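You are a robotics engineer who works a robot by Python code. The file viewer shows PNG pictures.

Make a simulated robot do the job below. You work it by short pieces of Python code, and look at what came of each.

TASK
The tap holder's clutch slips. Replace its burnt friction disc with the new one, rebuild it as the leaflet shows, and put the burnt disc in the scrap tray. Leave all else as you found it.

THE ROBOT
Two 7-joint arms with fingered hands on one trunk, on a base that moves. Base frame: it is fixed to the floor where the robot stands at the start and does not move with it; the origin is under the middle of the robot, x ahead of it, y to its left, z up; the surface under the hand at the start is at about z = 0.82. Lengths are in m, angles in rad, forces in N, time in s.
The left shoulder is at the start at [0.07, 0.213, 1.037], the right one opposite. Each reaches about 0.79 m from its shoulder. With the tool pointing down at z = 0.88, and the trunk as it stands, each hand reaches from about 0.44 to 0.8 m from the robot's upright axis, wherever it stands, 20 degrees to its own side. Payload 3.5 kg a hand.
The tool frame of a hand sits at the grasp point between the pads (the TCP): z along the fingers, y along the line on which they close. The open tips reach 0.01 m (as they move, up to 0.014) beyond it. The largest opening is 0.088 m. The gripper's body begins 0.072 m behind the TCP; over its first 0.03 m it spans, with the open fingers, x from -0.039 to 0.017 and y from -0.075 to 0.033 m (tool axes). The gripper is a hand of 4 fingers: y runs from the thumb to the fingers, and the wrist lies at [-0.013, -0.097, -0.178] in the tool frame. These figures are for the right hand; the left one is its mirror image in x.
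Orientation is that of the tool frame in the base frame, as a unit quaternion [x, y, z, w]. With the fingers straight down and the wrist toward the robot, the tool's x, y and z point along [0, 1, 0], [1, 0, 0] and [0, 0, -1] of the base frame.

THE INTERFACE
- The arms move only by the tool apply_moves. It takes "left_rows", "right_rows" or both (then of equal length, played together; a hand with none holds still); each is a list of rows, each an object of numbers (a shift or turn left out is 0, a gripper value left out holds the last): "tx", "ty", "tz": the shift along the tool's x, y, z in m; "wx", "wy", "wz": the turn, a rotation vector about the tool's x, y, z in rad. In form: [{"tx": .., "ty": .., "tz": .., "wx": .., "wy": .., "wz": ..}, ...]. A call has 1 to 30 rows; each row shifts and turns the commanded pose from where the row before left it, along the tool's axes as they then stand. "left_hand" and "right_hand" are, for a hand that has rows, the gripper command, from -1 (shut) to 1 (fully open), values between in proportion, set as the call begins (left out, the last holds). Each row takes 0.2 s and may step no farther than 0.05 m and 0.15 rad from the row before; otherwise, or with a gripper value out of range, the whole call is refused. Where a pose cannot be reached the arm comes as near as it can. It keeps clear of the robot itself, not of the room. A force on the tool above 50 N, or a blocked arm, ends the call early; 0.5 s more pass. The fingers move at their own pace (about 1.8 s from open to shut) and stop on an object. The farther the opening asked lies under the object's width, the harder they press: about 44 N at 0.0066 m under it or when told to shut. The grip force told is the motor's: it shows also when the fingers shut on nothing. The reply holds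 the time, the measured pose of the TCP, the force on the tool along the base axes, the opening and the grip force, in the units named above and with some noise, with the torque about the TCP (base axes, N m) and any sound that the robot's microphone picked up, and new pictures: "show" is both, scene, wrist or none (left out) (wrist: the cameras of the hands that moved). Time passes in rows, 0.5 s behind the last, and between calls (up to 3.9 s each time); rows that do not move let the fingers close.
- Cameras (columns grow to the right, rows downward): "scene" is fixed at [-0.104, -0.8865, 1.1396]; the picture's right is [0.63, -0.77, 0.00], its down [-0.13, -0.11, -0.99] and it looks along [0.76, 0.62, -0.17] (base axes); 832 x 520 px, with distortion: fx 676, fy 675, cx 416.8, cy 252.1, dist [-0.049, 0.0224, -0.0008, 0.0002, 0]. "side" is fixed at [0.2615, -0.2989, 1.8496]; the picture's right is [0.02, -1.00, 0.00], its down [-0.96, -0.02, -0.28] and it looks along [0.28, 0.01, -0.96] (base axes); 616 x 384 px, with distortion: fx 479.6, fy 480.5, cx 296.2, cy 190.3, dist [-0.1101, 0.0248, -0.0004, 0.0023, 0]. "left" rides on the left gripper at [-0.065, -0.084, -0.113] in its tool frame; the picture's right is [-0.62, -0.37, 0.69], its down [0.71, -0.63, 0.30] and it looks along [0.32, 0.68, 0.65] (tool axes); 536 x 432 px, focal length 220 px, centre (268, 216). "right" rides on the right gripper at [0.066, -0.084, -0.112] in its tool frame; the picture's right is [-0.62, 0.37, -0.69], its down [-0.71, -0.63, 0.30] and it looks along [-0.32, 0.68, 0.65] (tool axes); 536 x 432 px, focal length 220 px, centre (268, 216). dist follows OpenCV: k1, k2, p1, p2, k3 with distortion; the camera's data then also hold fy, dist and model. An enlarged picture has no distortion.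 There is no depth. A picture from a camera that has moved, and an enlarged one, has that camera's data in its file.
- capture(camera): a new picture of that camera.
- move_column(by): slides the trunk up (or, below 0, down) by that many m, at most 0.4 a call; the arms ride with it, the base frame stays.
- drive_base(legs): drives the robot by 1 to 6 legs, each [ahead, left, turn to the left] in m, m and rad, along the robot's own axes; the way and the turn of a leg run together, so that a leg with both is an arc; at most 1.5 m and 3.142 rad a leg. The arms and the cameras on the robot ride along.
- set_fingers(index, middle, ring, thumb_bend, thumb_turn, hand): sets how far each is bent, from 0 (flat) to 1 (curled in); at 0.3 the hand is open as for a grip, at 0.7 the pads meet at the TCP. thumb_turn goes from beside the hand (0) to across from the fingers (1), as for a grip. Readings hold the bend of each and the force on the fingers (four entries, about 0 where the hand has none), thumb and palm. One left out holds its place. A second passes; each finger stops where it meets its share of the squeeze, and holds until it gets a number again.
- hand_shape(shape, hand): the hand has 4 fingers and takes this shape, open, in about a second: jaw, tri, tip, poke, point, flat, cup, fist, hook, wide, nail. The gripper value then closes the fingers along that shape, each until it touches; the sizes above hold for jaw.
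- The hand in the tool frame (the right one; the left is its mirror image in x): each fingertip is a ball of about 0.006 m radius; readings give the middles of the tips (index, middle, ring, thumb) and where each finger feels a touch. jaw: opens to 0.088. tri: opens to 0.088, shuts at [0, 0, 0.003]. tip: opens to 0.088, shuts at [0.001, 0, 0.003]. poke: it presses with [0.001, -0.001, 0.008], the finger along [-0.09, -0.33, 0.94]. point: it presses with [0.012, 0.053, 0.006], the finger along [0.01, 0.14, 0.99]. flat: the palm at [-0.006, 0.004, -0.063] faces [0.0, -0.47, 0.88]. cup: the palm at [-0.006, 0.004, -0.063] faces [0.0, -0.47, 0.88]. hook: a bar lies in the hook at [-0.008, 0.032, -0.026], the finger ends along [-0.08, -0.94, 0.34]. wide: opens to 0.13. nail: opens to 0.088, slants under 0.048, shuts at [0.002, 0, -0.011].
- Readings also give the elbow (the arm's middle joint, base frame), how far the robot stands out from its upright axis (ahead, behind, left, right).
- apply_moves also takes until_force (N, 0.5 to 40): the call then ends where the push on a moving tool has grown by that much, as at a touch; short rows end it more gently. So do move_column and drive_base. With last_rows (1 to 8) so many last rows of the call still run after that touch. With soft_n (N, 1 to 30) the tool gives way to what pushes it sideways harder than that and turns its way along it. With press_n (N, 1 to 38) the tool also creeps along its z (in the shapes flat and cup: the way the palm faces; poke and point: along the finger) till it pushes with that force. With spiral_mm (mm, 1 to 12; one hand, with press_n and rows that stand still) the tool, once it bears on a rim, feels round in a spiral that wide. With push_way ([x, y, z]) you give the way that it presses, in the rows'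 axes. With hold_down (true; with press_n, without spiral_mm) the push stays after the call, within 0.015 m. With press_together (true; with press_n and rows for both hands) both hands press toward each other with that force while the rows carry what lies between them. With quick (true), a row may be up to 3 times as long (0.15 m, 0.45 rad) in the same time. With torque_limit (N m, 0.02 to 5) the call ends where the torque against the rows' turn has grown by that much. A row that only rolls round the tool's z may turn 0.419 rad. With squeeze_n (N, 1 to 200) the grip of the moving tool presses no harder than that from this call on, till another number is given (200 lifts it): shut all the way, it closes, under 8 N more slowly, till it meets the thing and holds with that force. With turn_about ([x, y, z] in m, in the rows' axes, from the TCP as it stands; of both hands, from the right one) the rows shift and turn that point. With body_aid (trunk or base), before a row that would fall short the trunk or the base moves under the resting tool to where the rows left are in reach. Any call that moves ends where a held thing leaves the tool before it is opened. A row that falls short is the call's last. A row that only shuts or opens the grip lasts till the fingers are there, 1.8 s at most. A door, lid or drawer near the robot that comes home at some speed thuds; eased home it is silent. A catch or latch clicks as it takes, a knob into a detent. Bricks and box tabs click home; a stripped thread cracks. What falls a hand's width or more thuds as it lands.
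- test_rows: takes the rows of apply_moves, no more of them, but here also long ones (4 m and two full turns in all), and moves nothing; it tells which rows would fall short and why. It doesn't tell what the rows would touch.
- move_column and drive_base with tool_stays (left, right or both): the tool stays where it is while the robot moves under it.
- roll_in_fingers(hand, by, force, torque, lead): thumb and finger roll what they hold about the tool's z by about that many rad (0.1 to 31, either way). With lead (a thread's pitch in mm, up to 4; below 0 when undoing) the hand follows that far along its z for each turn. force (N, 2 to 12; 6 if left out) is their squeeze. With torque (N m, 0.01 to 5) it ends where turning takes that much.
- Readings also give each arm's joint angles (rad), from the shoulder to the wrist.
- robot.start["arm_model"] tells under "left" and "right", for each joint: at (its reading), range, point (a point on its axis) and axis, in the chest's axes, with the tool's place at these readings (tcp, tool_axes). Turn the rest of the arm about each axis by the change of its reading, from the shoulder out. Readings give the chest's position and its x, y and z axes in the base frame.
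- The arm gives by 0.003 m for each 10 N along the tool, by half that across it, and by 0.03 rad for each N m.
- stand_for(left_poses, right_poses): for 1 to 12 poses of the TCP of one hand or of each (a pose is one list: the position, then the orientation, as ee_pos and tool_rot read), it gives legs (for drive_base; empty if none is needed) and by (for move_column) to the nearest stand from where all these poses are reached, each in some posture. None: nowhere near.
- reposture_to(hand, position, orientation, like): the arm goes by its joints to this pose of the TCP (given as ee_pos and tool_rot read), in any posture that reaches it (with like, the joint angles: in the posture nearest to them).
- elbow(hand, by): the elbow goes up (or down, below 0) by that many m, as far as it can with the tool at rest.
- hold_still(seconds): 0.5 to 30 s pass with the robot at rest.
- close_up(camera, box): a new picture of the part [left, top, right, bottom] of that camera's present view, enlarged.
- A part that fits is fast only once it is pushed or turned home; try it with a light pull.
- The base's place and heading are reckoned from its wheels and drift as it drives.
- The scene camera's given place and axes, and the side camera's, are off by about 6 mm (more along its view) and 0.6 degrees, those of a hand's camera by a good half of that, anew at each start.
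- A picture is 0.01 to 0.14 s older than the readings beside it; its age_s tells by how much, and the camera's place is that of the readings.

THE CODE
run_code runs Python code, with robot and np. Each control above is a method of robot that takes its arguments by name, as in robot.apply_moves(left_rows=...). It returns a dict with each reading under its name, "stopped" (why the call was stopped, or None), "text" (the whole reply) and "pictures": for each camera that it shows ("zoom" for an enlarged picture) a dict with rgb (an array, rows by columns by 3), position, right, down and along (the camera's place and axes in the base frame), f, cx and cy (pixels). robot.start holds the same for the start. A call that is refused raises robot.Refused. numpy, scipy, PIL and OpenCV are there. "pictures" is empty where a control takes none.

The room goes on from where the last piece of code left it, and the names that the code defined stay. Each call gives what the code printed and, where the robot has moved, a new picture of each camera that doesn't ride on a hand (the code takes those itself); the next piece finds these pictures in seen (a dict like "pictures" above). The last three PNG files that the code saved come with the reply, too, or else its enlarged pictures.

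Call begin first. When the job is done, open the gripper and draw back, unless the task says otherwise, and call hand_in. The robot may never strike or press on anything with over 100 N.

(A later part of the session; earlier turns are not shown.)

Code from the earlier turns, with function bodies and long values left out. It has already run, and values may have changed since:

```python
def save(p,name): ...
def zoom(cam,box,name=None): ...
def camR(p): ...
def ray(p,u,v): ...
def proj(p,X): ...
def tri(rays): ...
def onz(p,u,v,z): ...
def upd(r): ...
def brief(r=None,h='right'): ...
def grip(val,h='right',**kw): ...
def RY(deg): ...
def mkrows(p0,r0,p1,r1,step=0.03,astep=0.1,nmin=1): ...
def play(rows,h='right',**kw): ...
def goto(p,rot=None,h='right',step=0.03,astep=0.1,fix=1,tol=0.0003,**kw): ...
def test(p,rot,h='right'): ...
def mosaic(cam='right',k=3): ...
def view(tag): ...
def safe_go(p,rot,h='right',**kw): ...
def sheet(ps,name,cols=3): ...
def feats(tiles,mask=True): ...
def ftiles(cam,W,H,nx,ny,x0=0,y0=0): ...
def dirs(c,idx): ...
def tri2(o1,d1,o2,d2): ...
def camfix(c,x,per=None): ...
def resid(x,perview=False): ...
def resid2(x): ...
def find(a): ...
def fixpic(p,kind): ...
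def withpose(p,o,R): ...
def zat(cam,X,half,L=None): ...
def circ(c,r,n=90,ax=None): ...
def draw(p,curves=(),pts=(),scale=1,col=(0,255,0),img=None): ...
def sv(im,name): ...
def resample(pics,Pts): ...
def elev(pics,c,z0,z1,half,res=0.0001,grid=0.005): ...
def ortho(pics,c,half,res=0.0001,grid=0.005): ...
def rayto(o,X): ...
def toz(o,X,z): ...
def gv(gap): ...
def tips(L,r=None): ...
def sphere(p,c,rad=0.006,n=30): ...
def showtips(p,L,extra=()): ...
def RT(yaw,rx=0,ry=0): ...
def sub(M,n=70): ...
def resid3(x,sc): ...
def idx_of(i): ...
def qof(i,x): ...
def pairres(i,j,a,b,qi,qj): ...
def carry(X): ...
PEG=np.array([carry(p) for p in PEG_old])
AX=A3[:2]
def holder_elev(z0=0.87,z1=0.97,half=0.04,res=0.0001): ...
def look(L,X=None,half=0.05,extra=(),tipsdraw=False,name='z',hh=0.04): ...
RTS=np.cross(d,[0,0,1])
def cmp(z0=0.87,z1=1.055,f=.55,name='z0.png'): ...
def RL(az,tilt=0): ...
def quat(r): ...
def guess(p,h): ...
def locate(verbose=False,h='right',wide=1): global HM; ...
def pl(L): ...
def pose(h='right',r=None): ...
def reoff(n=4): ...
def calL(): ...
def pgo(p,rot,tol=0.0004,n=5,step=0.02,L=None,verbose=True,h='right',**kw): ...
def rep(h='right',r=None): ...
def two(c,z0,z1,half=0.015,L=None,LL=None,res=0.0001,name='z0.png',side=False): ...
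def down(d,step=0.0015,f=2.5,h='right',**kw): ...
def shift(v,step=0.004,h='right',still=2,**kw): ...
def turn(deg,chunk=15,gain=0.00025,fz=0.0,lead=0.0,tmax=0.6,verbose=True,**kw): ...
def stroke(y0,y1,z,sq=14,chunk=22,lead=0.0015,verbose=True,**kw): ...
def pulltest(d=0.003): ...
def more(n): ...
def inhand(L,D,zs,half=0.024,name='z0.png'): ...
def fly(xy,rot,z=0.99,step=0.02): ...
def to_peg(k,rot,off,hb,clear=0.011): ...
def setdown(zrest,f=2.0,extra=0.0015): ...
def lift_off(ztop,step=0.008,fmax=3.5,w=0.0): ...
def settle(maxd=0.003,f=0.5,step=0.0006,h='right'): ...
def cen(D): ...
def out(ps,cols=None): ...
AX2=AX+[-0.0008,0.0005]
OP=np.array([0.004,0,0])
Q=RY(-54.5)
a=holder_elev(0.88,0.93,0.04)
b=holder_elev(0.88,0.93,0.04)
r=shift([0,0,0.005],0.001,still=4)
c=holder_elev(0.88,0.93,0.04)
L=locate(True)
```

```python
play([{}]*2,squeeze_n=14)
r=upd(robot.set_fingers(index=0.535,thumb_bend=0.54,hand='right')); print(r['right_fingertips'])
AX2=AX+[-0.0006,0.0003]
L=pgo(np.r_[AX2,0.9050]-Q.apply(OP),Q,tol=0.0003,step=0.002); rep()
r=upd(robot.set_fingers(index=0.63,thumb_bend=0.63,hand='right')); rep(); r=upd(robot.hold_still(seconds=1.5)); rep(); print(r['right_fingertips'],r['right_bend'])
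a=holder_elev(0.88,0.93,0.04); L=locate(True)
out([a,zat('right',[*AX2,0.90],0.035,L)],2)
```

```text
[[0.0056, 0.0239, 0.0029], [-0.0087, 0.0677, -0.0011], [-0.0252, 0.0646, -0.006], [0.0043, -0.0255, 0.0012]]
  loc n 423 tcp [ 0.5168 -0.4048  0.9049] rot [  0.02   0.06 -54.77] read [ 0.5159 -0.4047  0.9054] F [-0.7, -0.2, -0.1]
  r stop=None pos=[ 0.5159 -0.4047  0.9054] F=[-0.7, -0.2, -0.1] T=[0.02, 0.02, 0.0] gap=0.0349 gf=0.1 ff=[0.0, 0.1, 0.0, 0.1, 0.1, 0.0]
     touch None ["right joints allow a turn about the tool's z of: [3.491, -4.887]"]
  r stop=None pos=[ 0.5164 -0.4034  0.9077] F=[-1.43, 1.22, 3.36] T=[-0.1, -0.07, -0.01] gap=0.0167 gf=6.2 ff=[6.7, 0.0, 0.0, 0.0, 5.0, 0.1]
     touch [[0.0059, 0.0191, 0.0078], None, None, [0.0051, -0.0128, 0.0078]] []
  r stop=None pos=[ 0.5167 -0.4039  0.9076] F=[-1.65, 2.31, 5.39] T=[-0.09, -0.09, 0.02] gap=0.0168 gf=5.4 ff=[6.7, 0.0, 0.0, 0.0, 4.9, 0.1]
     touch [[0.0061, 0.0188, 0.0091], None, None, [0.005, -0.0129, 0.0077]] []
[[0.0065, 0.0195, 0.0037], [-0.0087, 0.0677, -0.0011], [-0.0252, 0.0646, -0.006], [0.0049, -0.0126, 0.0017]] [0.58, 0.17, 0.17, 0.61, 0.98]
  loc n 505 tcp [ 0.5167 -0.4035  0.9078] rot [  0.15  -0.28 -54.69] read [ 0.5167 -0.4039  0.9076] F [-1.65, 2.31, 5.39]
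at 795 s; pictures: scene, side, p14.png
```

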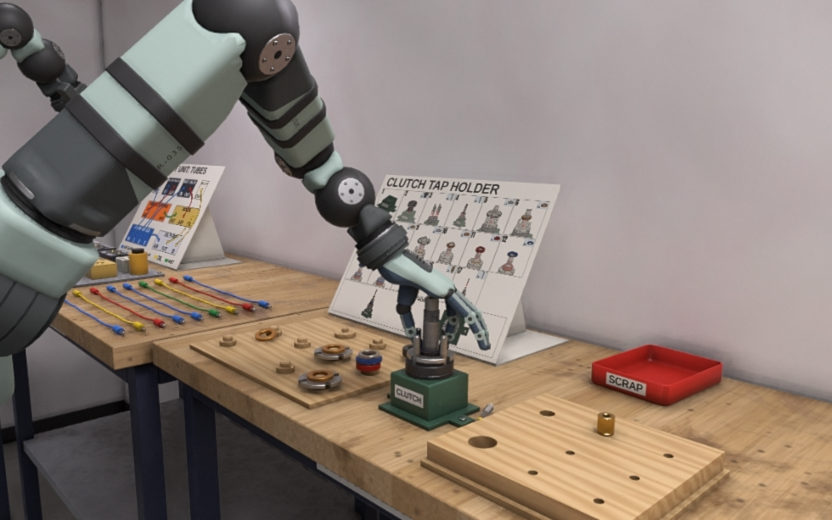

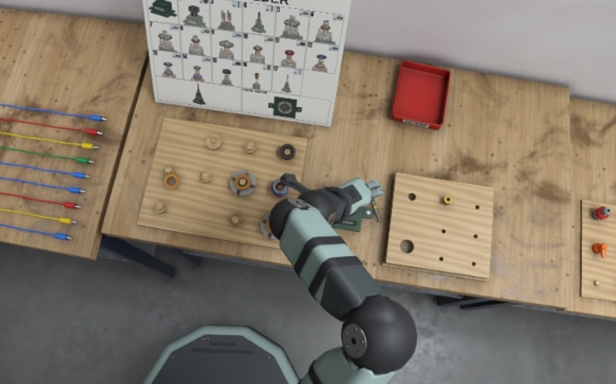

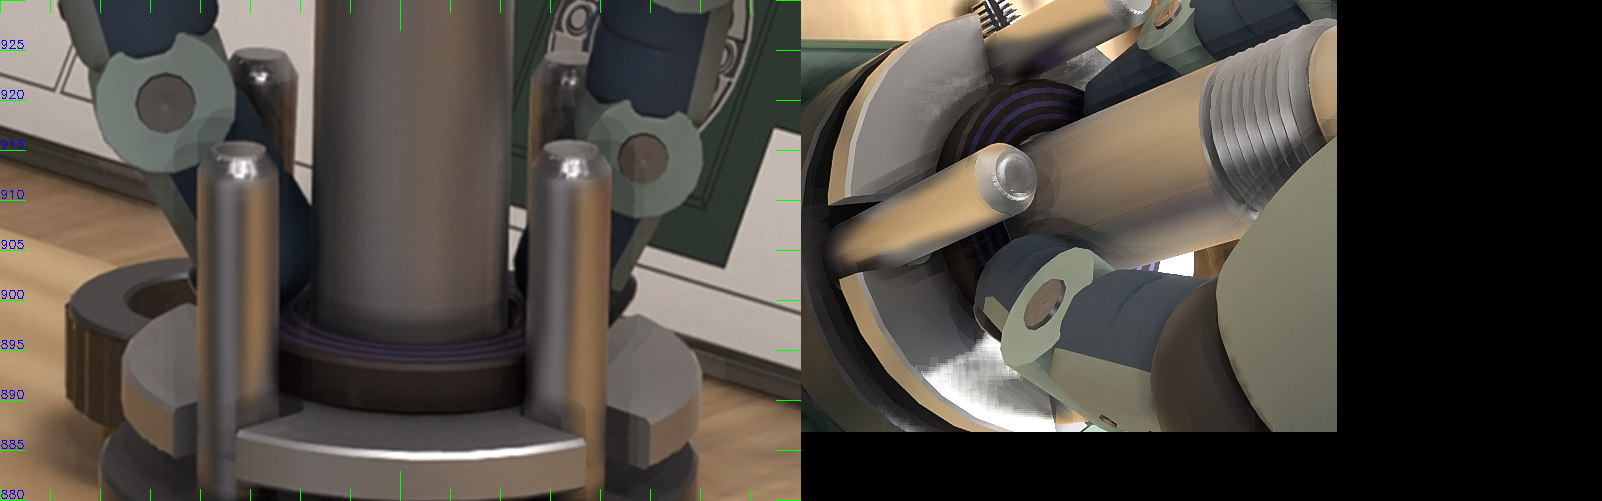

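```python
shift([0,0,0.002]); 
r=upd(robot.set_fingers(index=0.38,thumb_bend=0.38,hand='right')); r=upd(robot.hold_still(seconds=1)); rep(); print(r['right_fingertips'])
Q=RY(-53)
L=pgo(np.r_[AX2,0.904]-Q.apply([0,-0.003,0]),Q,tol=0.0005,step=0.003,until_force=2.5)
for i in range(8):
    r=shift([0,0,-0.0013],0.0013,still=4); print(pose()[0],r['right_mean force'],r['right_finger forces'])
    if r['right_mean force'][2]>1.2: break
L=locate(True)
out([holder_elev(0.875,0.985,0.055,0.00012)])
```

```text
STOP: stopped in row 3 (right hand): the held thing left the tool; the commanded pose is now the measured one
  r stop=None pos=[ 0.5167 -0.4064  0.9097] F=[0.33, -0.06, 0.06] T=[-0.02, -0.02, 0.03] gap=0.0697 gf=0.1 ff=[0.0, 0.0, 0.1, 0.0, 0.0, 0.1]
     touch None []
[[0.0044, 0.0407, 0.0029], [-0.0087, 0.0677, -0.0011], [-0.0252, 0.0646, -0.006], [-0.0005, -0.0445, 0.0022]]
  loc n 480 tcp [ 0.5221 -0.405   0.9037] rot [  0.04   0.17 -53.01] read [ 0.5216 -0.405   0.9034] F [-0.5, -0.4, 0.8]
[ 0.5211 -0.405   0.905 ] [0.18, 0.04, -0.17] [0.1, 0.1, 0.0, 0.0, 0.0, 0.0]
[ 0.5224 -0.405   0.9018] [0.27, -0.05, -0.12] [0.1, 0.1, 0.0, 0.0, 0.0, 0.0]
[ 0.5215 -0.4057  0.9003] [0.15, 0.06, -0.17] [0.0, 0.0, 0.1, 0.1, 0.1, 0.2]
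[ 0.5219 -0.4039  0.8985] [-0.08, -0.04, -0.2] [0.1, 0.0, 0.0, 0.0, 0.1, 0.0]
[ 0.5228 -0.4064  0.8986] [-0.48, -0.43, 0.1] [0.1, 0.1, 0.0, 0.0, 0.0, 0.1]
[ 0.5201 -0.4046  0.8968] [0.34, -0.19, 0.31] [0.0, 0.0, 0.1, 0.1, 0.0, 0.5]
[ 0.5222 -0.4058  0.8948] [0.47, 0.26, 1.32] [0.0, 0.0, 0.0, 0.0, 0.0, 1.3]
  loc n 445 tcp [ 0.5225 -0.4046  0.8951] rot [  0.05   0.18 -53.  ] read [ 0.5222 -0.4058  0.8948] F [0.47, 0.26, 1.32]
at 810 s; pictures: scene, side, p15.png
```

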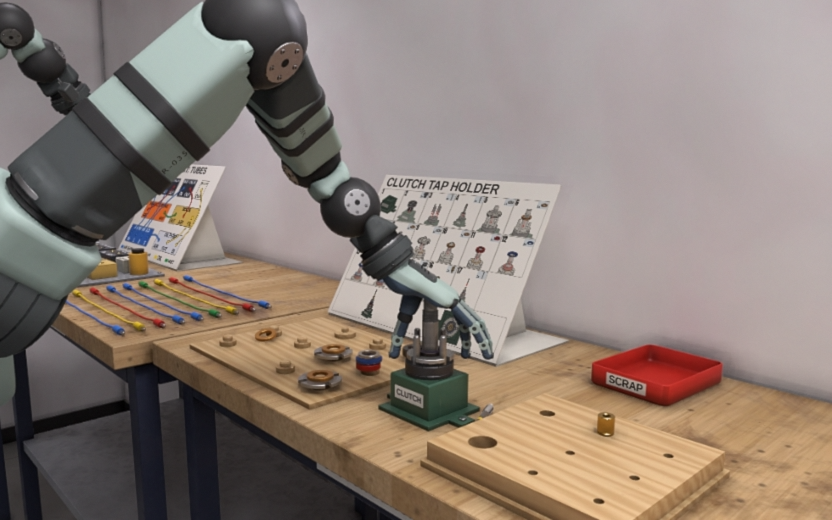

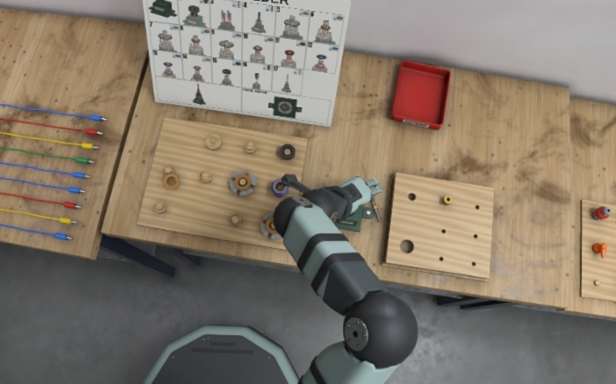

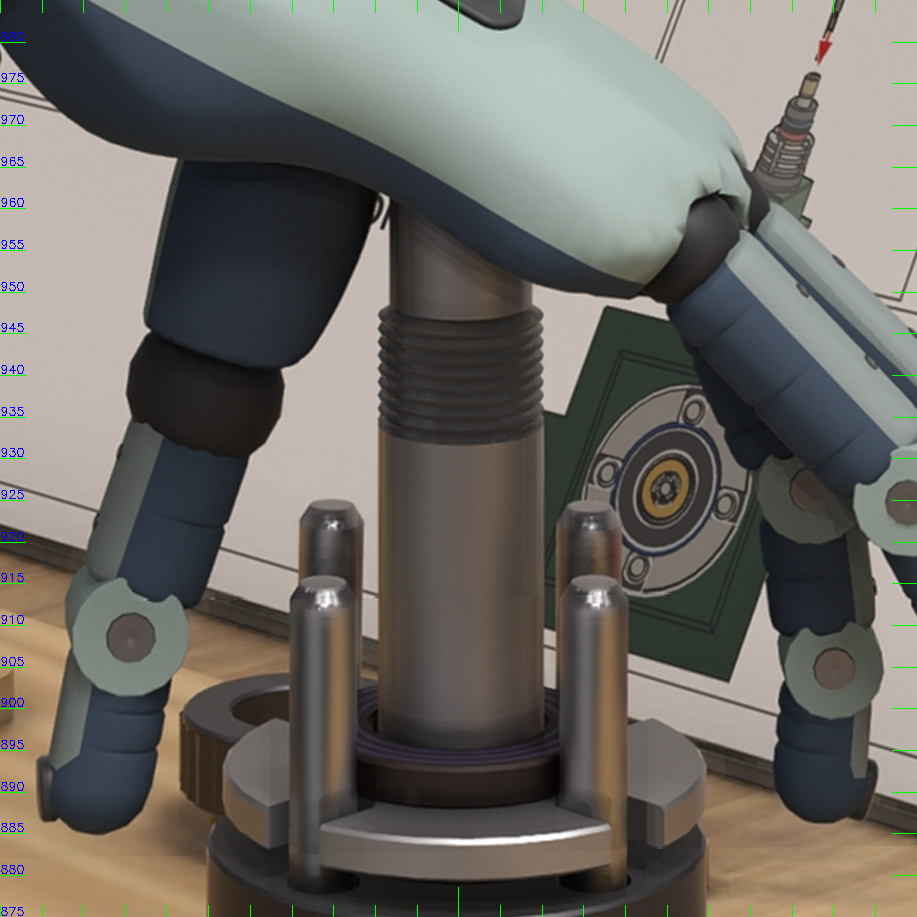

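```python
shift([0,0,0.003])
r=upd(robot.set_fingers(index=0.41,middle=0.41,thumb_bend=0.42,hand='right')); r=upd(robot.hold_still(seconds=1)); print(r['right_fingertips'])
AX2=AX+0.0004*RTS
L=pgo(np.r_[AX2,0.8958]-Q.apply([-0.0007,-0.0005,0]),Q,tol=0.0004,step=0.002); rep()
play([{}]*2,squeeze_n=12)
r=upd(robot.set_fingers(index=0.53,middle=0.53,thumb_bend=0.53,hand='right')); rep(); r=upd(robot.hold_still(seconds=1.5)); rep(); print(r['right_fingertips'],r['right_bend'])
a=holder_elev(0.875,0.935,0.048,0.00011)
r=shift([0,0,0.005],0.001,still=4); rep()
out([a,holder_elev(0.875,0.935,0.048,0.00011)])
```

```text
[[0.0045, 0.0382, 0.0029], [-0.0088, 0.0377, 0.0028], [-0.0252, 0.0646, -0.006], [-0.0001, -0.037, 0.0023]]
Traceback (most recent call last):
  File "code78", line 4, in <module>
    AX2=AX+0.0004*RTS
        ~~^~~~~~~~~~~
ValueError: operands could not be broadcast together with shapes (2,) (3,)
at 813 s; pictures: scene, side
```

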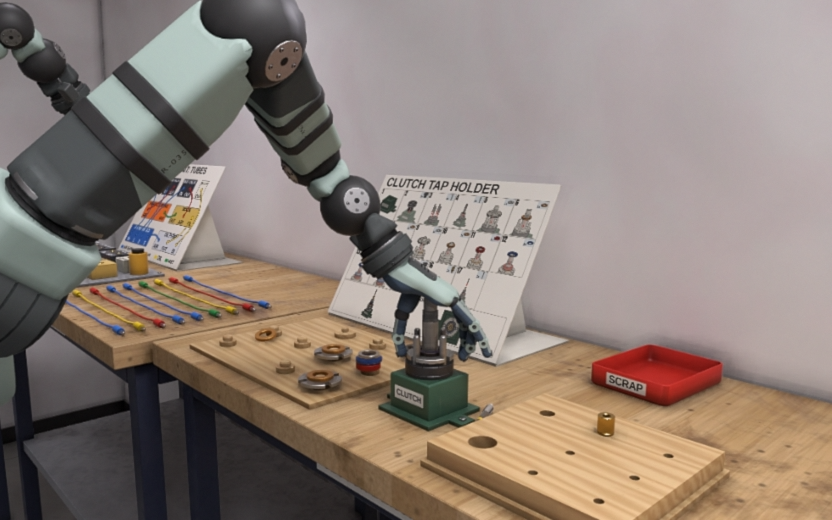

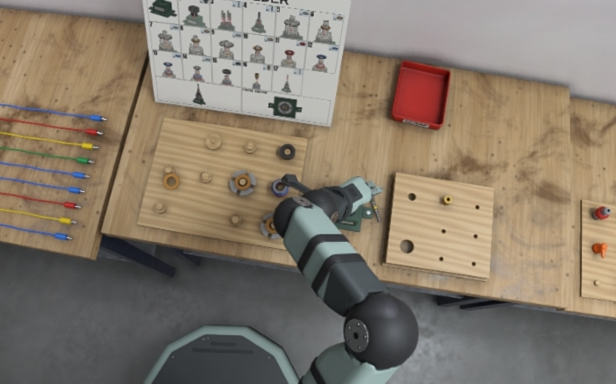

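```python
AX2=AX+0.0004*RTS[:2]
L=pgo(np.r_[AX2,0.8958]-Q.apply([-0.001,-0.0003,0]),Q,tol=0.0004,step=0.002); rep()
play([{}]*2,squeeze_n=12)
r=upd(robot.set_fingers(index=0.53,middle=0.53,thumb_bend=0.53,hand='right')); rep(); r=upd(robot.hold_still(seconds=1.5)); rep(); print(r['right_fingertips'],r['right_bend'])
a=holder_elev(0.875,0.935,0.048,0.00011)
r=shift([0,0,0.005],0.001,still=4); rep()
out([a,holder_elev(0.875,0.935,0.048,0.00011)])
```

```text
loc n 470 tcp [ 0.5221 -0.4026  0.8961] rot [ -0.01  -0.06 -52.95] read [ 0.5207 -0.4035  0.8974] F [0.8, -0.5, 0.7]
  r stop=None pos=[ 0.5207 -0.4035  0.8974] F=[0.8, -0.5, 0.7] T=[0.07, 0.01, 0.02] gap=0.0603 gf=1.3 ff=[0.0, 0.1, 0.0, 0.0, 0.0, 1.1]
     touch None ["right joints allow a turn about the tool's z of: [3.491, -4.887]"]
  r stop=None pos=[ 0.521  -0.4031  0.8962] F=[0.13, -0.23, 0.8] T=[0.03, 0.04, 0.03] gap=0.0501 gf=6.8 ff=[4.2, 2.0, 0.0, 0.0, 6.4, 0.6]
     touch [[0.0047, 0.0266, 0.0044], [-0.0088, 0.0264, 0.0046], None, [0.0017, -0.0294, 0.0044]] []
  r stop=None pos=[ 0.521  -0.403   0.8962] F=[0.08, -0.66, 1.58] T=[0.09, 0.05, 0.03] gap=0.0501 gf=6.9 ff=[4.1, 2.2, 0.1, 0.1, 6.5, 0.7]
     touch [[0.0046, 0.0275, 0.0039], [-0.0095, 0.0266, 0.0035], None, [0.0029, -0.0296, 0.0044]] []
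[[0.0054, 0.0309, 0.0038], [-0.0093, 0.0309, 0.004], [-0.0252, 0.0646, -0.006], [0.0021, -0.0342, 0.0043]] [0.46, 0.47, 0.17, 0.39, 0.98]
  r stop=None pos=[ 0.5201 -0.4041  0.9007] F=[-0.31, -0.2, -0.81] T=[0.04, 0.02, 0.04] gap=0.0503 gf=6.6 ff=[4.1, 2.2, 0.1, 0.1, 6.2, 0.0]
     touch [[0.0049, 0.0265, 0.0043], [-0.0091, 0.027, 0.0043], None, [0.0013, -0.03, 0.0035]] ["right joints allow a turn about the tool's z of: [3.491, -4.887]"]
at 820 s; pictures: scene, side, p16.png
```

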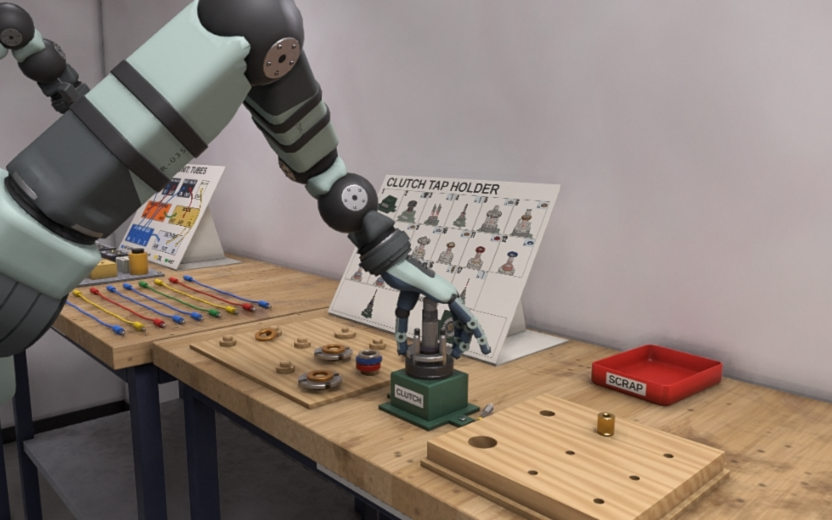

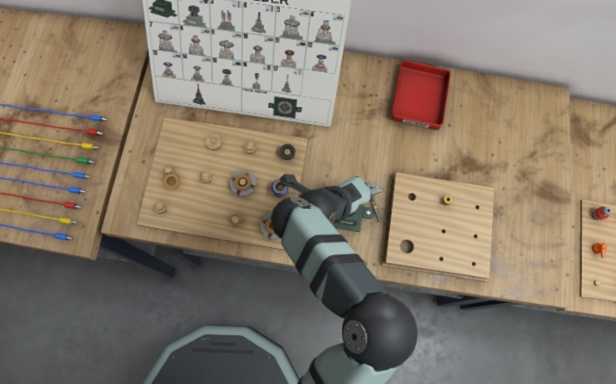

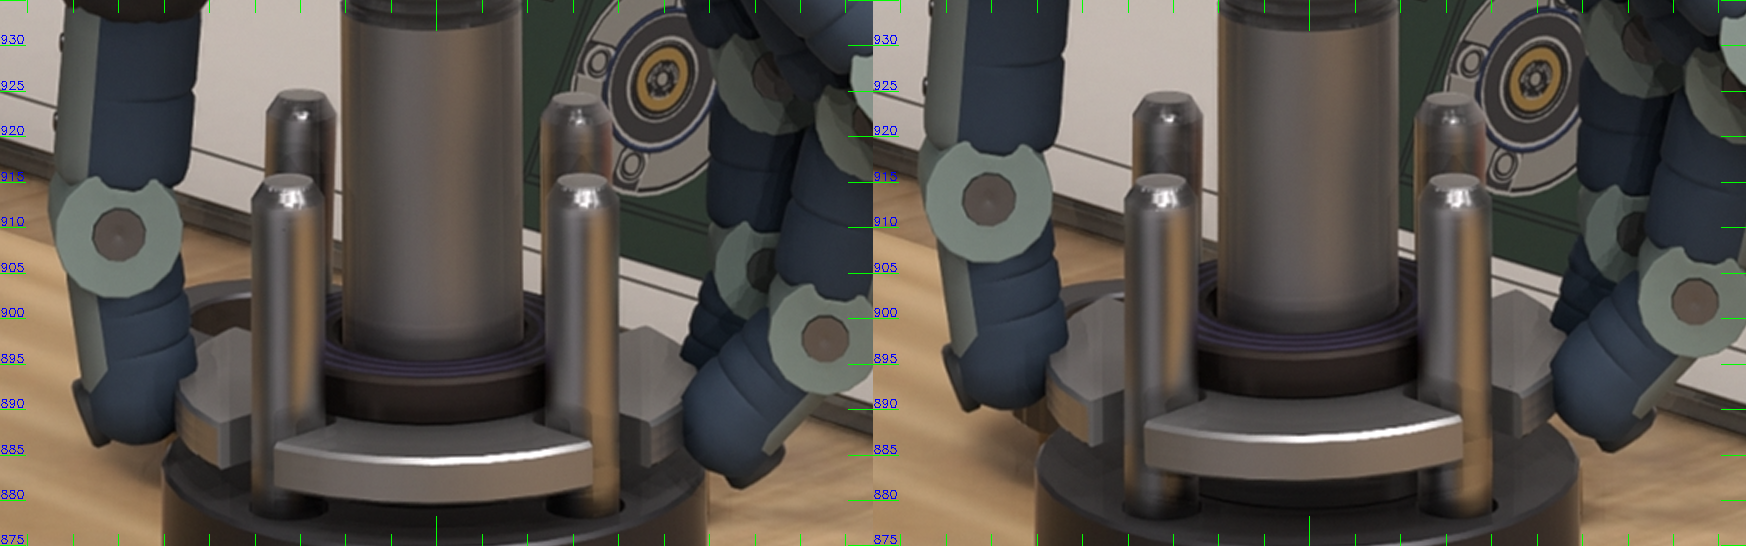

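```python
ok=lift_off(0.912,0.005,w=0.0); a=holder_elev(0.875,0.945,0.048,0.00011)
if ok: ok=lift_off(0.934,0.006,w=0.0)
out([a,holder_elev(0.875,0.945,0.048,0.00011)]); rep()
```

```text
z 0.9056 [ 0.5203 -0.4038] [0.18, 0.41, -1.22] [4.1, 2.1, 0.1, 0.0, 6.2, 0.0] 0.0503
  z 0.9106 [ 0.5207 -0.403 ] [0.15, -0.12, -0.89] [4.2, 2.1, 0.0, 0.1, 6.2, 0.1] 0.0503
  z 0.9125 [ 0.5208 -0.4039] [-0.27, -0.32, -0.85] [4.1, 2.2, 0.0, 0.1, 6.1, 0.0] 0.0503
  z 0.9175 [ 0.5218 -0.4034] [-0.8, -0.41, -1.51] [3.8, 2.3, 0.0, 0.0, 6.4, 0.0] 0.05
  z 0.9257 [ 0.5214 -0.4034] [-0.09, 0.2, -1.14] [4.0, 2.0, 0.1, 0.0, 6.5, 0.0] 0.05
  z 0.9308 [ 0.5218 -0.4039] [-0.27, -0.15, -0.97] [3.9, 2.2, 0.0, 0.0, 6.4, 0.0] 0.05
  z 0.9346 [ 0.5205 -0.4033] [0.13, 0.36, -1.3] [4.1, 2.1, 0.1, 0.1, 6.4, 0.0] 0.05
  r stop=None pos=[ 0.5205 -0.4033  0.9346] F=[0.13, 0.36, -1.3] T=[-0.03, -0.01, 0.01] gap=0.05 gf=6.0 ff=[4.1, 2.1, 0.1, 0.1, 6.4, 0.0]
     touch [[0.0046, 0.027, 0.0045], [-0.0088, 0.0271, 0.0039], None, [0.0018, -0.0306, 0.0037]] ["right joints allow a turn about the tool's z of: [3.665, -4.887]"]
at 829 s; pictures: scene, side, p17.png
```

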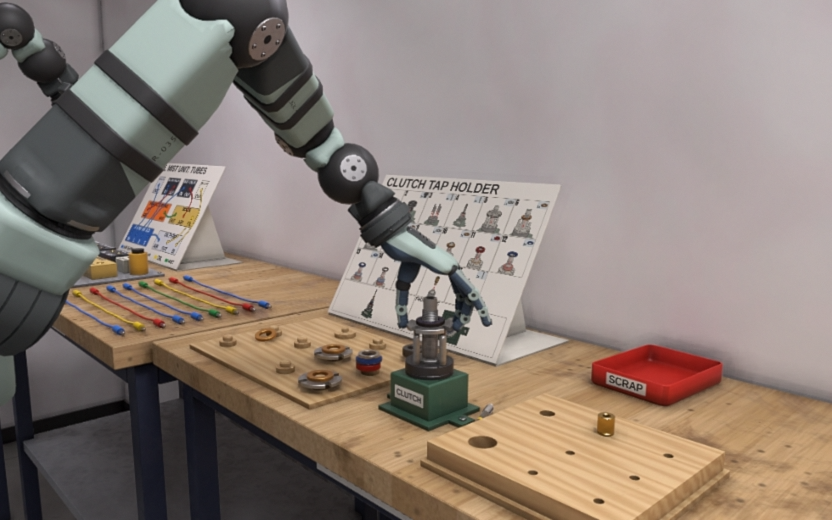

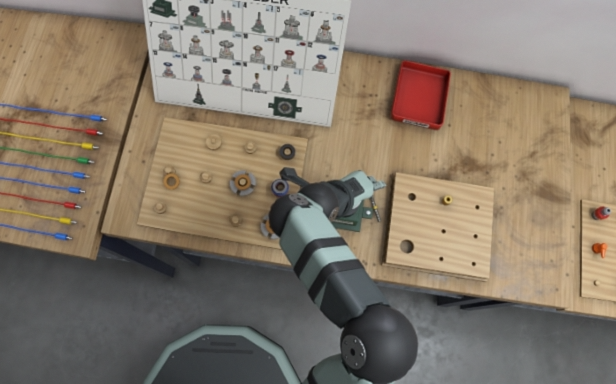

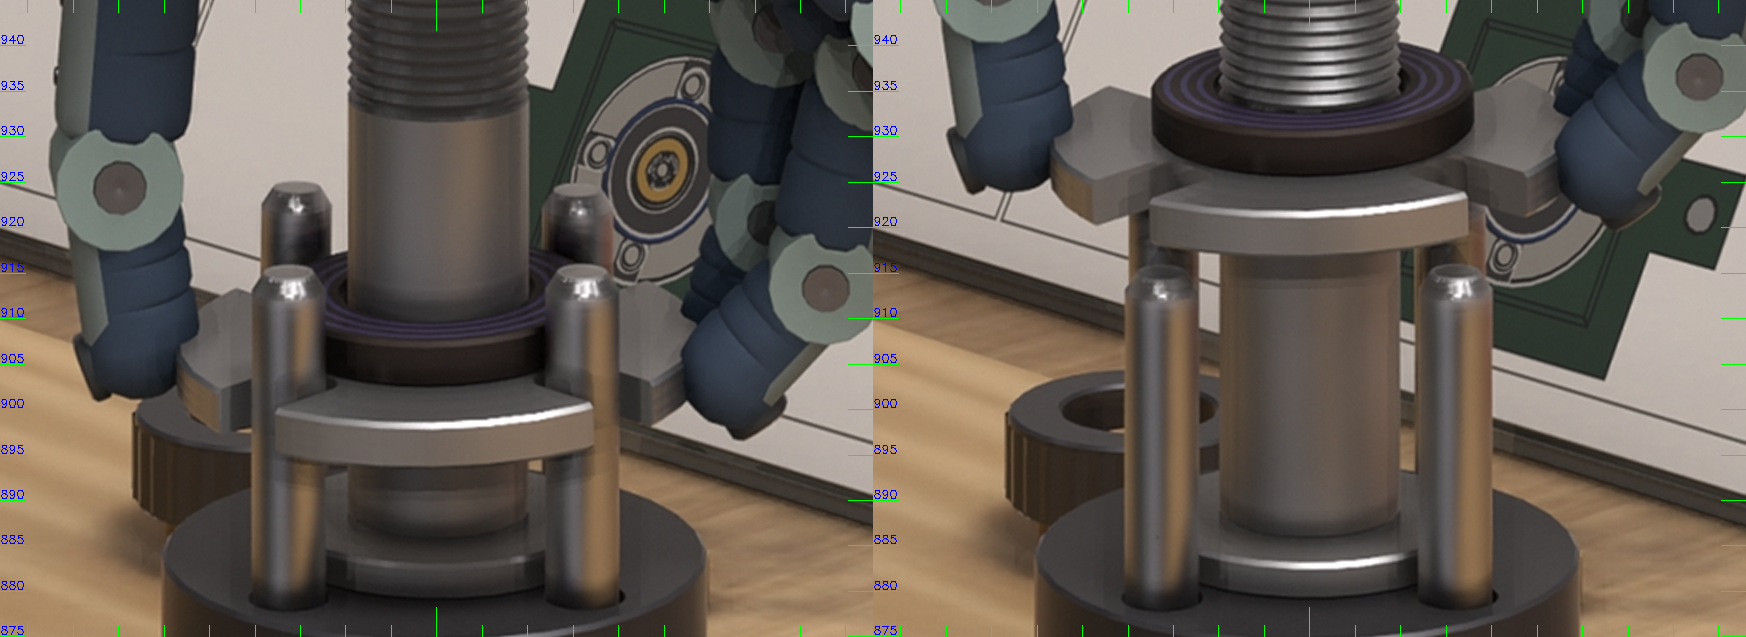

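```python
ok=lift_off(0.982,w=1.0)
L=locate(True)
c=L['p']+L['r'].apply([-0.0005,-0.0015,0]); print(c)
out([elev([zat('scene',c,0.06)],c,0.955,0.995,0.04),ortho([zat('right',c,0.045,L)],[*c[:2],L['p'][2]+0.002],0.034)])
```

```text
z 0.9444 [ 0.5199 -0.4022] [0.25, -0.72, -1.36] [4.5, 2.4, 0.1, 0.1, 6.0, 0.0] 0.0499
  z 0.95 [ 0.5211 -0.4032] [-0.81, 0.09, -1.19] [3.9, 2.3, 0.1, 0.0, 6.4, 0.0] 0.0499
  z 0.9578 [ 0.521  -0.4023] [-0.09, 0.04, -0.9] [4.1, 2.3, 0.0, 0.0, 6.3, 0.0] 0.0499
  z 0.9663 [ 0.522 -0.402] [-0.26, 0.17, -0.89] [4.1, 2.2, 0.1, 0.1, 6.3, 0.1] 0.0499
  z 0.9749 [ 0.5212 -0.403 ] [0.25, 0.26, -0.82] [4.1, 2.3, 0.0, 0.0, 6.3, 0.0] 0.0499
  z 0.982 [ 0.5222 -0.4011] [0.2, 0.23, -1.31] [4.1, 2.1, 0.0, 0.1, 6.3, 0.0] 0.0499
  loc n 627 tcp [ 0.5226 -0.4021  0.9823] rot [ -0.    -0.16 -52.95] read [ 0.5222 -0.4011  0.982 ] F [0.2, 0.23, -1.31]
[ 0.5213 -0.4012  0.9822]
at 839 s; pictures: scene, side, p18.png
```

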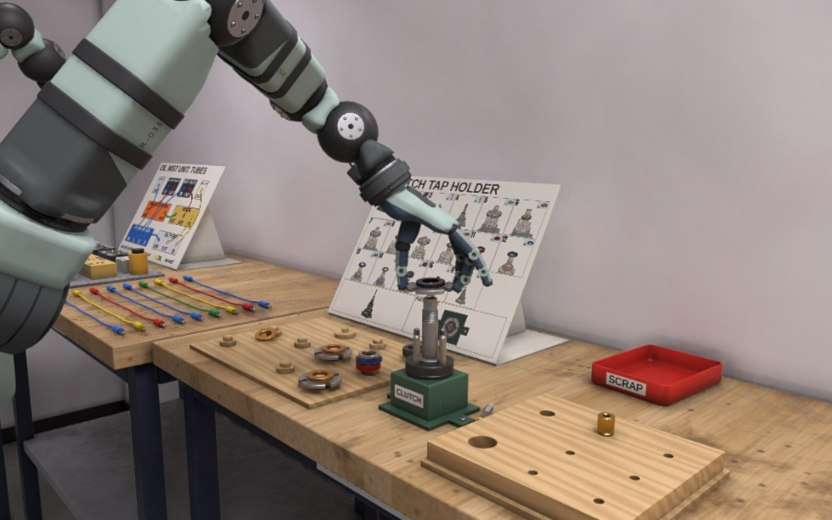

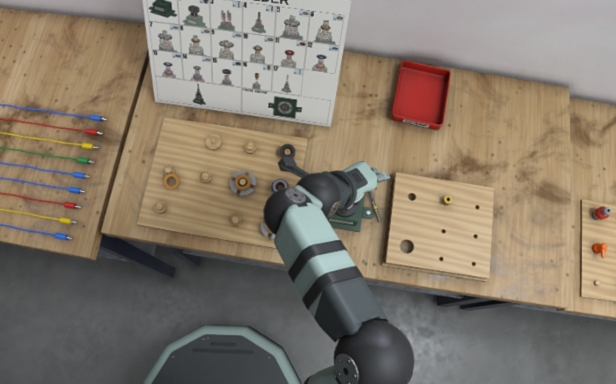

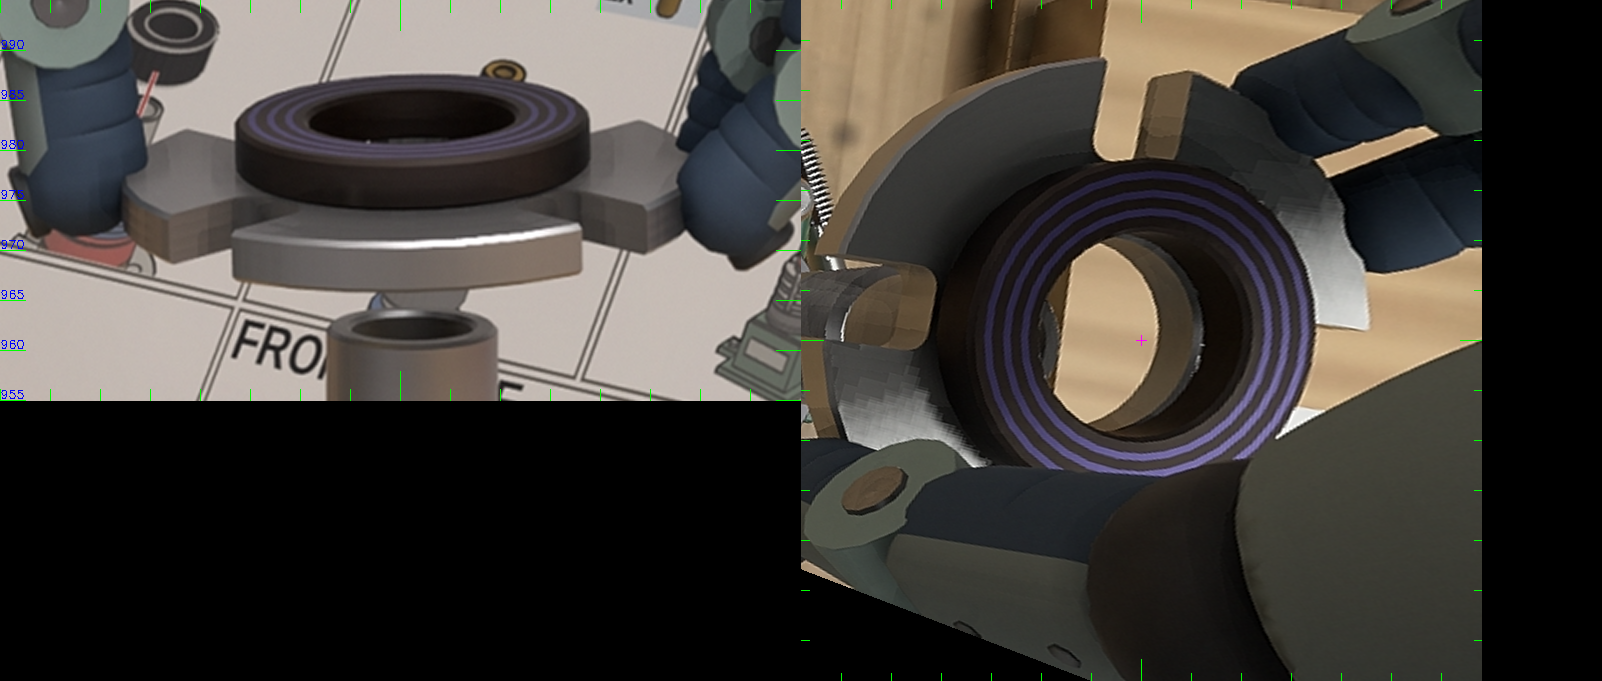

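```python
Q=RY(52)
fly([0.51,-0.30],RY(-5),1.0)
L=to_peg(8,Q,(-0.0009,-0.0003),0.009,clear=0.012)
L=setdown(0.8345+0.009); settle(); L=locate(True)
P5=dict(p=L['p'].copy(),r=L['r'])
out([zat('scene',PEG[8]+[0,0,0.01],0.07),zat('right',PEG[8]+[0,0,0.01],0.045,L)])
```

```text
loc n 80 tcp [ 0.4867 -0.1697  0.8551] rot [ 0.03 -0.14 51.78] read [ 0.4876 -0.1704  0.8568] F [-0.9, 0.5, -1.3]
STOP: stopped in row 9 (right hand): the force on the tool changed by as much as was asked; the commanded pose now lies on the row's line, as far along as the tool got
  loc n 52 tcp [ 0.4849 -0.1698  0.8436] rot [ 0.05 -0.05 51.64] read [ 0.4839 -0.1686  0.8445] F [0.3, -0.2, 0.2]
  r stop=stopped in row 9 (right hand): the force on the tool changed by as much as was asked; the commanded pose now lies on the row's line, as far along as the tool got pos=[ 0.4839 -0.1686  0.8445] F=[0.3, -0.2, 0.2] T=[0.03, -0.01, 0.03] gap=0.0499 gf=5.8 ff=[3.9, 2.3, 0.1, 0.0, 6.3, 0.1]
     touch [[0.0047, 0.0272, 0.004], [-0.0094, 0.0265, 0.0036], None, [0.0018, -0.0289, 0.0045]] ["right joints allow a turn about the tool's z of: [2.443, -2.793]", "stopped in row 9 (right hand): the force on the tool changed by as much as was asked; the commanded pose now lies on the row's line, as far along as the tool got"]
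   above rest by 0.1 mm
  settled after 2 steps, F [-0.46, 0.04, 1.01] z 0.8441
  loc n 56 tcp [ 0.4857 -0.1693  0.843 ] rot [ 0.01 -0.07 51.63] read [ 0.4842 -0.1687  0.8441] F [-0.46, 0.04, 1.01]
at 855 s; pictures: scene, side, p19.png
```

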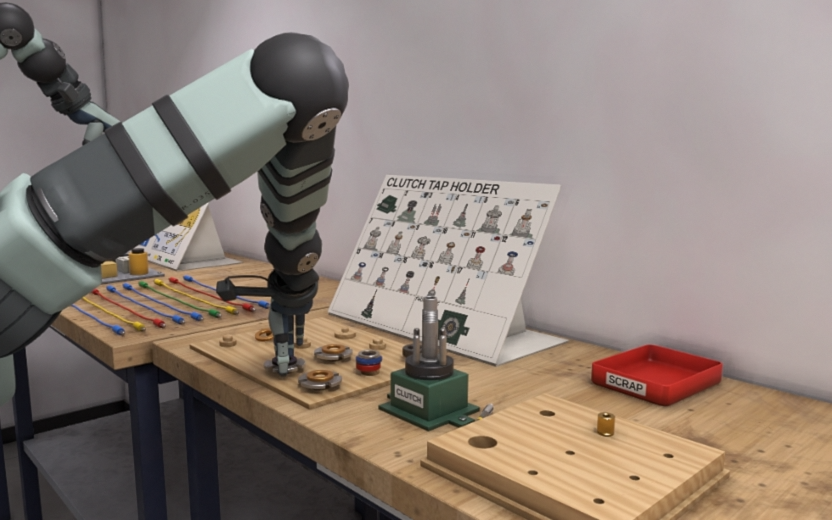

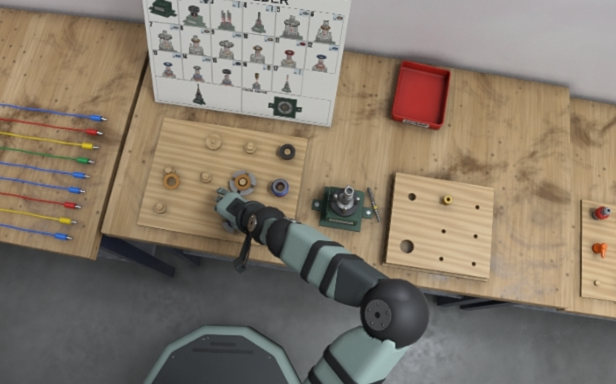

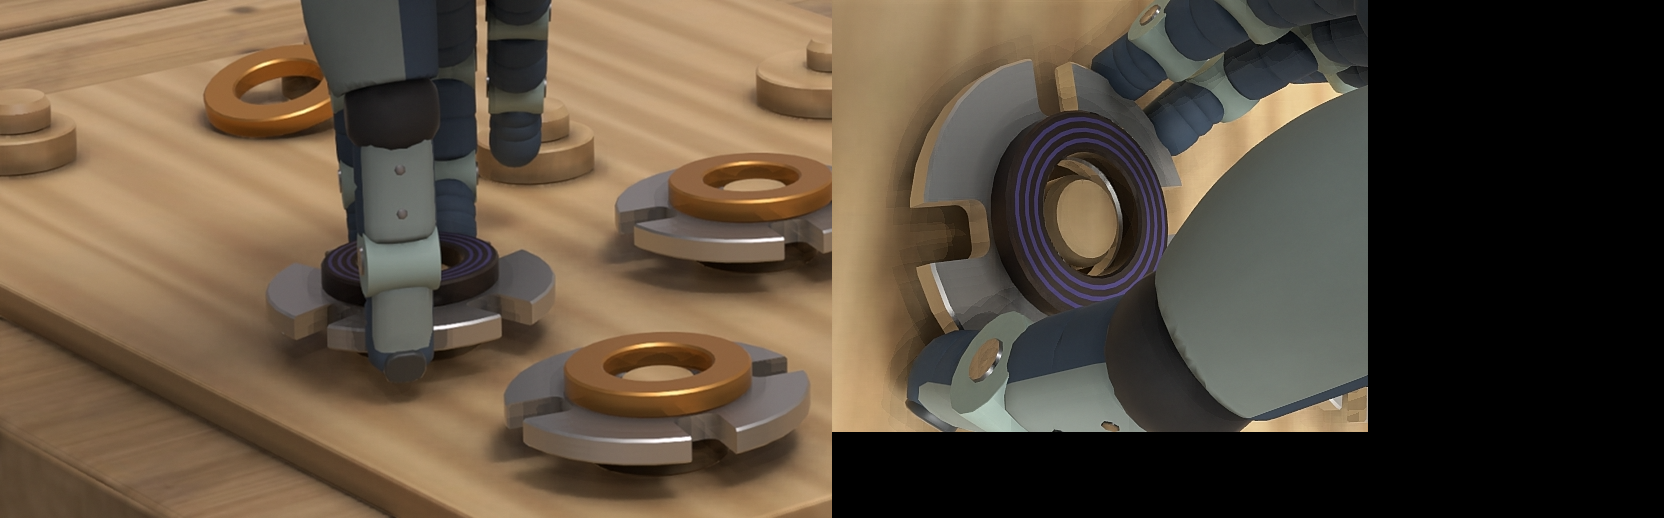

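```python
upd(robot.set_fingers(index=0.37,middle=0.37,thumb_bend=0.37,hand='right')); upd(robot.hold_still(seconds=0.8)); rep()
shift([0,0,0.035],0.006)
fly([0.53,-0.32],RY(-10),1.02); fly([0.54,-0.40],RY(-53),1.02)
play([{}],squeeze_n=30)
upd(robot.hand_shape(shape='nail',hand='right')); r=grip(gv(0.0445)); upd(robot.hold_still(seconds=0.8)); print(r['right_fingertips'],r['right_finger_gap'])
L=locate(True)
a=elev([zat('scene',L['p']+[0,0,0.015],0.06)],L['p'],L['p'][2]-0.005,L['p'][2]+0.04,0.045)
r=grip(gv(0.034)); upd(robot.hold_still(seconds=0.8)); print(r['right_fingertips'],r['right_finger_gap']); L=locate(True)
b=elev([zat('scene',L['p']+[0,0,0.015],0.06)],L['p'],L['p'][2]-0.005,L['p'][2]+0.04,0.045)
out([a,b])
ND=np.array([0.574,-0.008,0.835])
out([ortho([zat('side',PEG[8],0.06)],[*PEG[8][:2],0.8445],0.032),ortho([zat('side',ND,0.06)],ND,0.032),elev([zat('scene',ND,0.06)],ND,0.815,0.855,0.03)])
```

```text
r stop=None pos=[ 0.4868 -0.1701  0.8423] F=[-0.34, -0.04, 0.19] T=[0.01, -0.01, 0.01] gap=0.0703 gf=0.0 ff=[0.1, 0.0, 0.0, 0.0, 0.1, 0.0]
     touch None []
[[0.0003, 0.0278, -0.0108], [-0.008, -0.0034, -0.0402], [-0.0203, -0.0049, -0.0469], [0.0008, -0.0288, -0.0109]] 0.0435
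  loc n 685 tcp [ 0.5422 -0.3977  1.022 ] rot [ -0.01  -0.13 -52.59] read [ 0.5411 -0.3981  1.0219] F [-0.26, 0.14, -0.01]
[[0.0019, 0.0218, -0.0112], [-0.0072, -0.003, -0.0382], [-0.0202, -0.0068, -0.0456], [0.0006, -0.0223, -0.0127]] 0.0335
  loc n 692 tcp [ 0.5422 -0.3977  1.022 ] rot [ -0.01  -0.13 -52.59] read [ 0.5411 -0.3981  1.0219] F [-0.19, 0.17, 0.03]
at 871 s; pictures: scene, side, p20.png, p21.png
```

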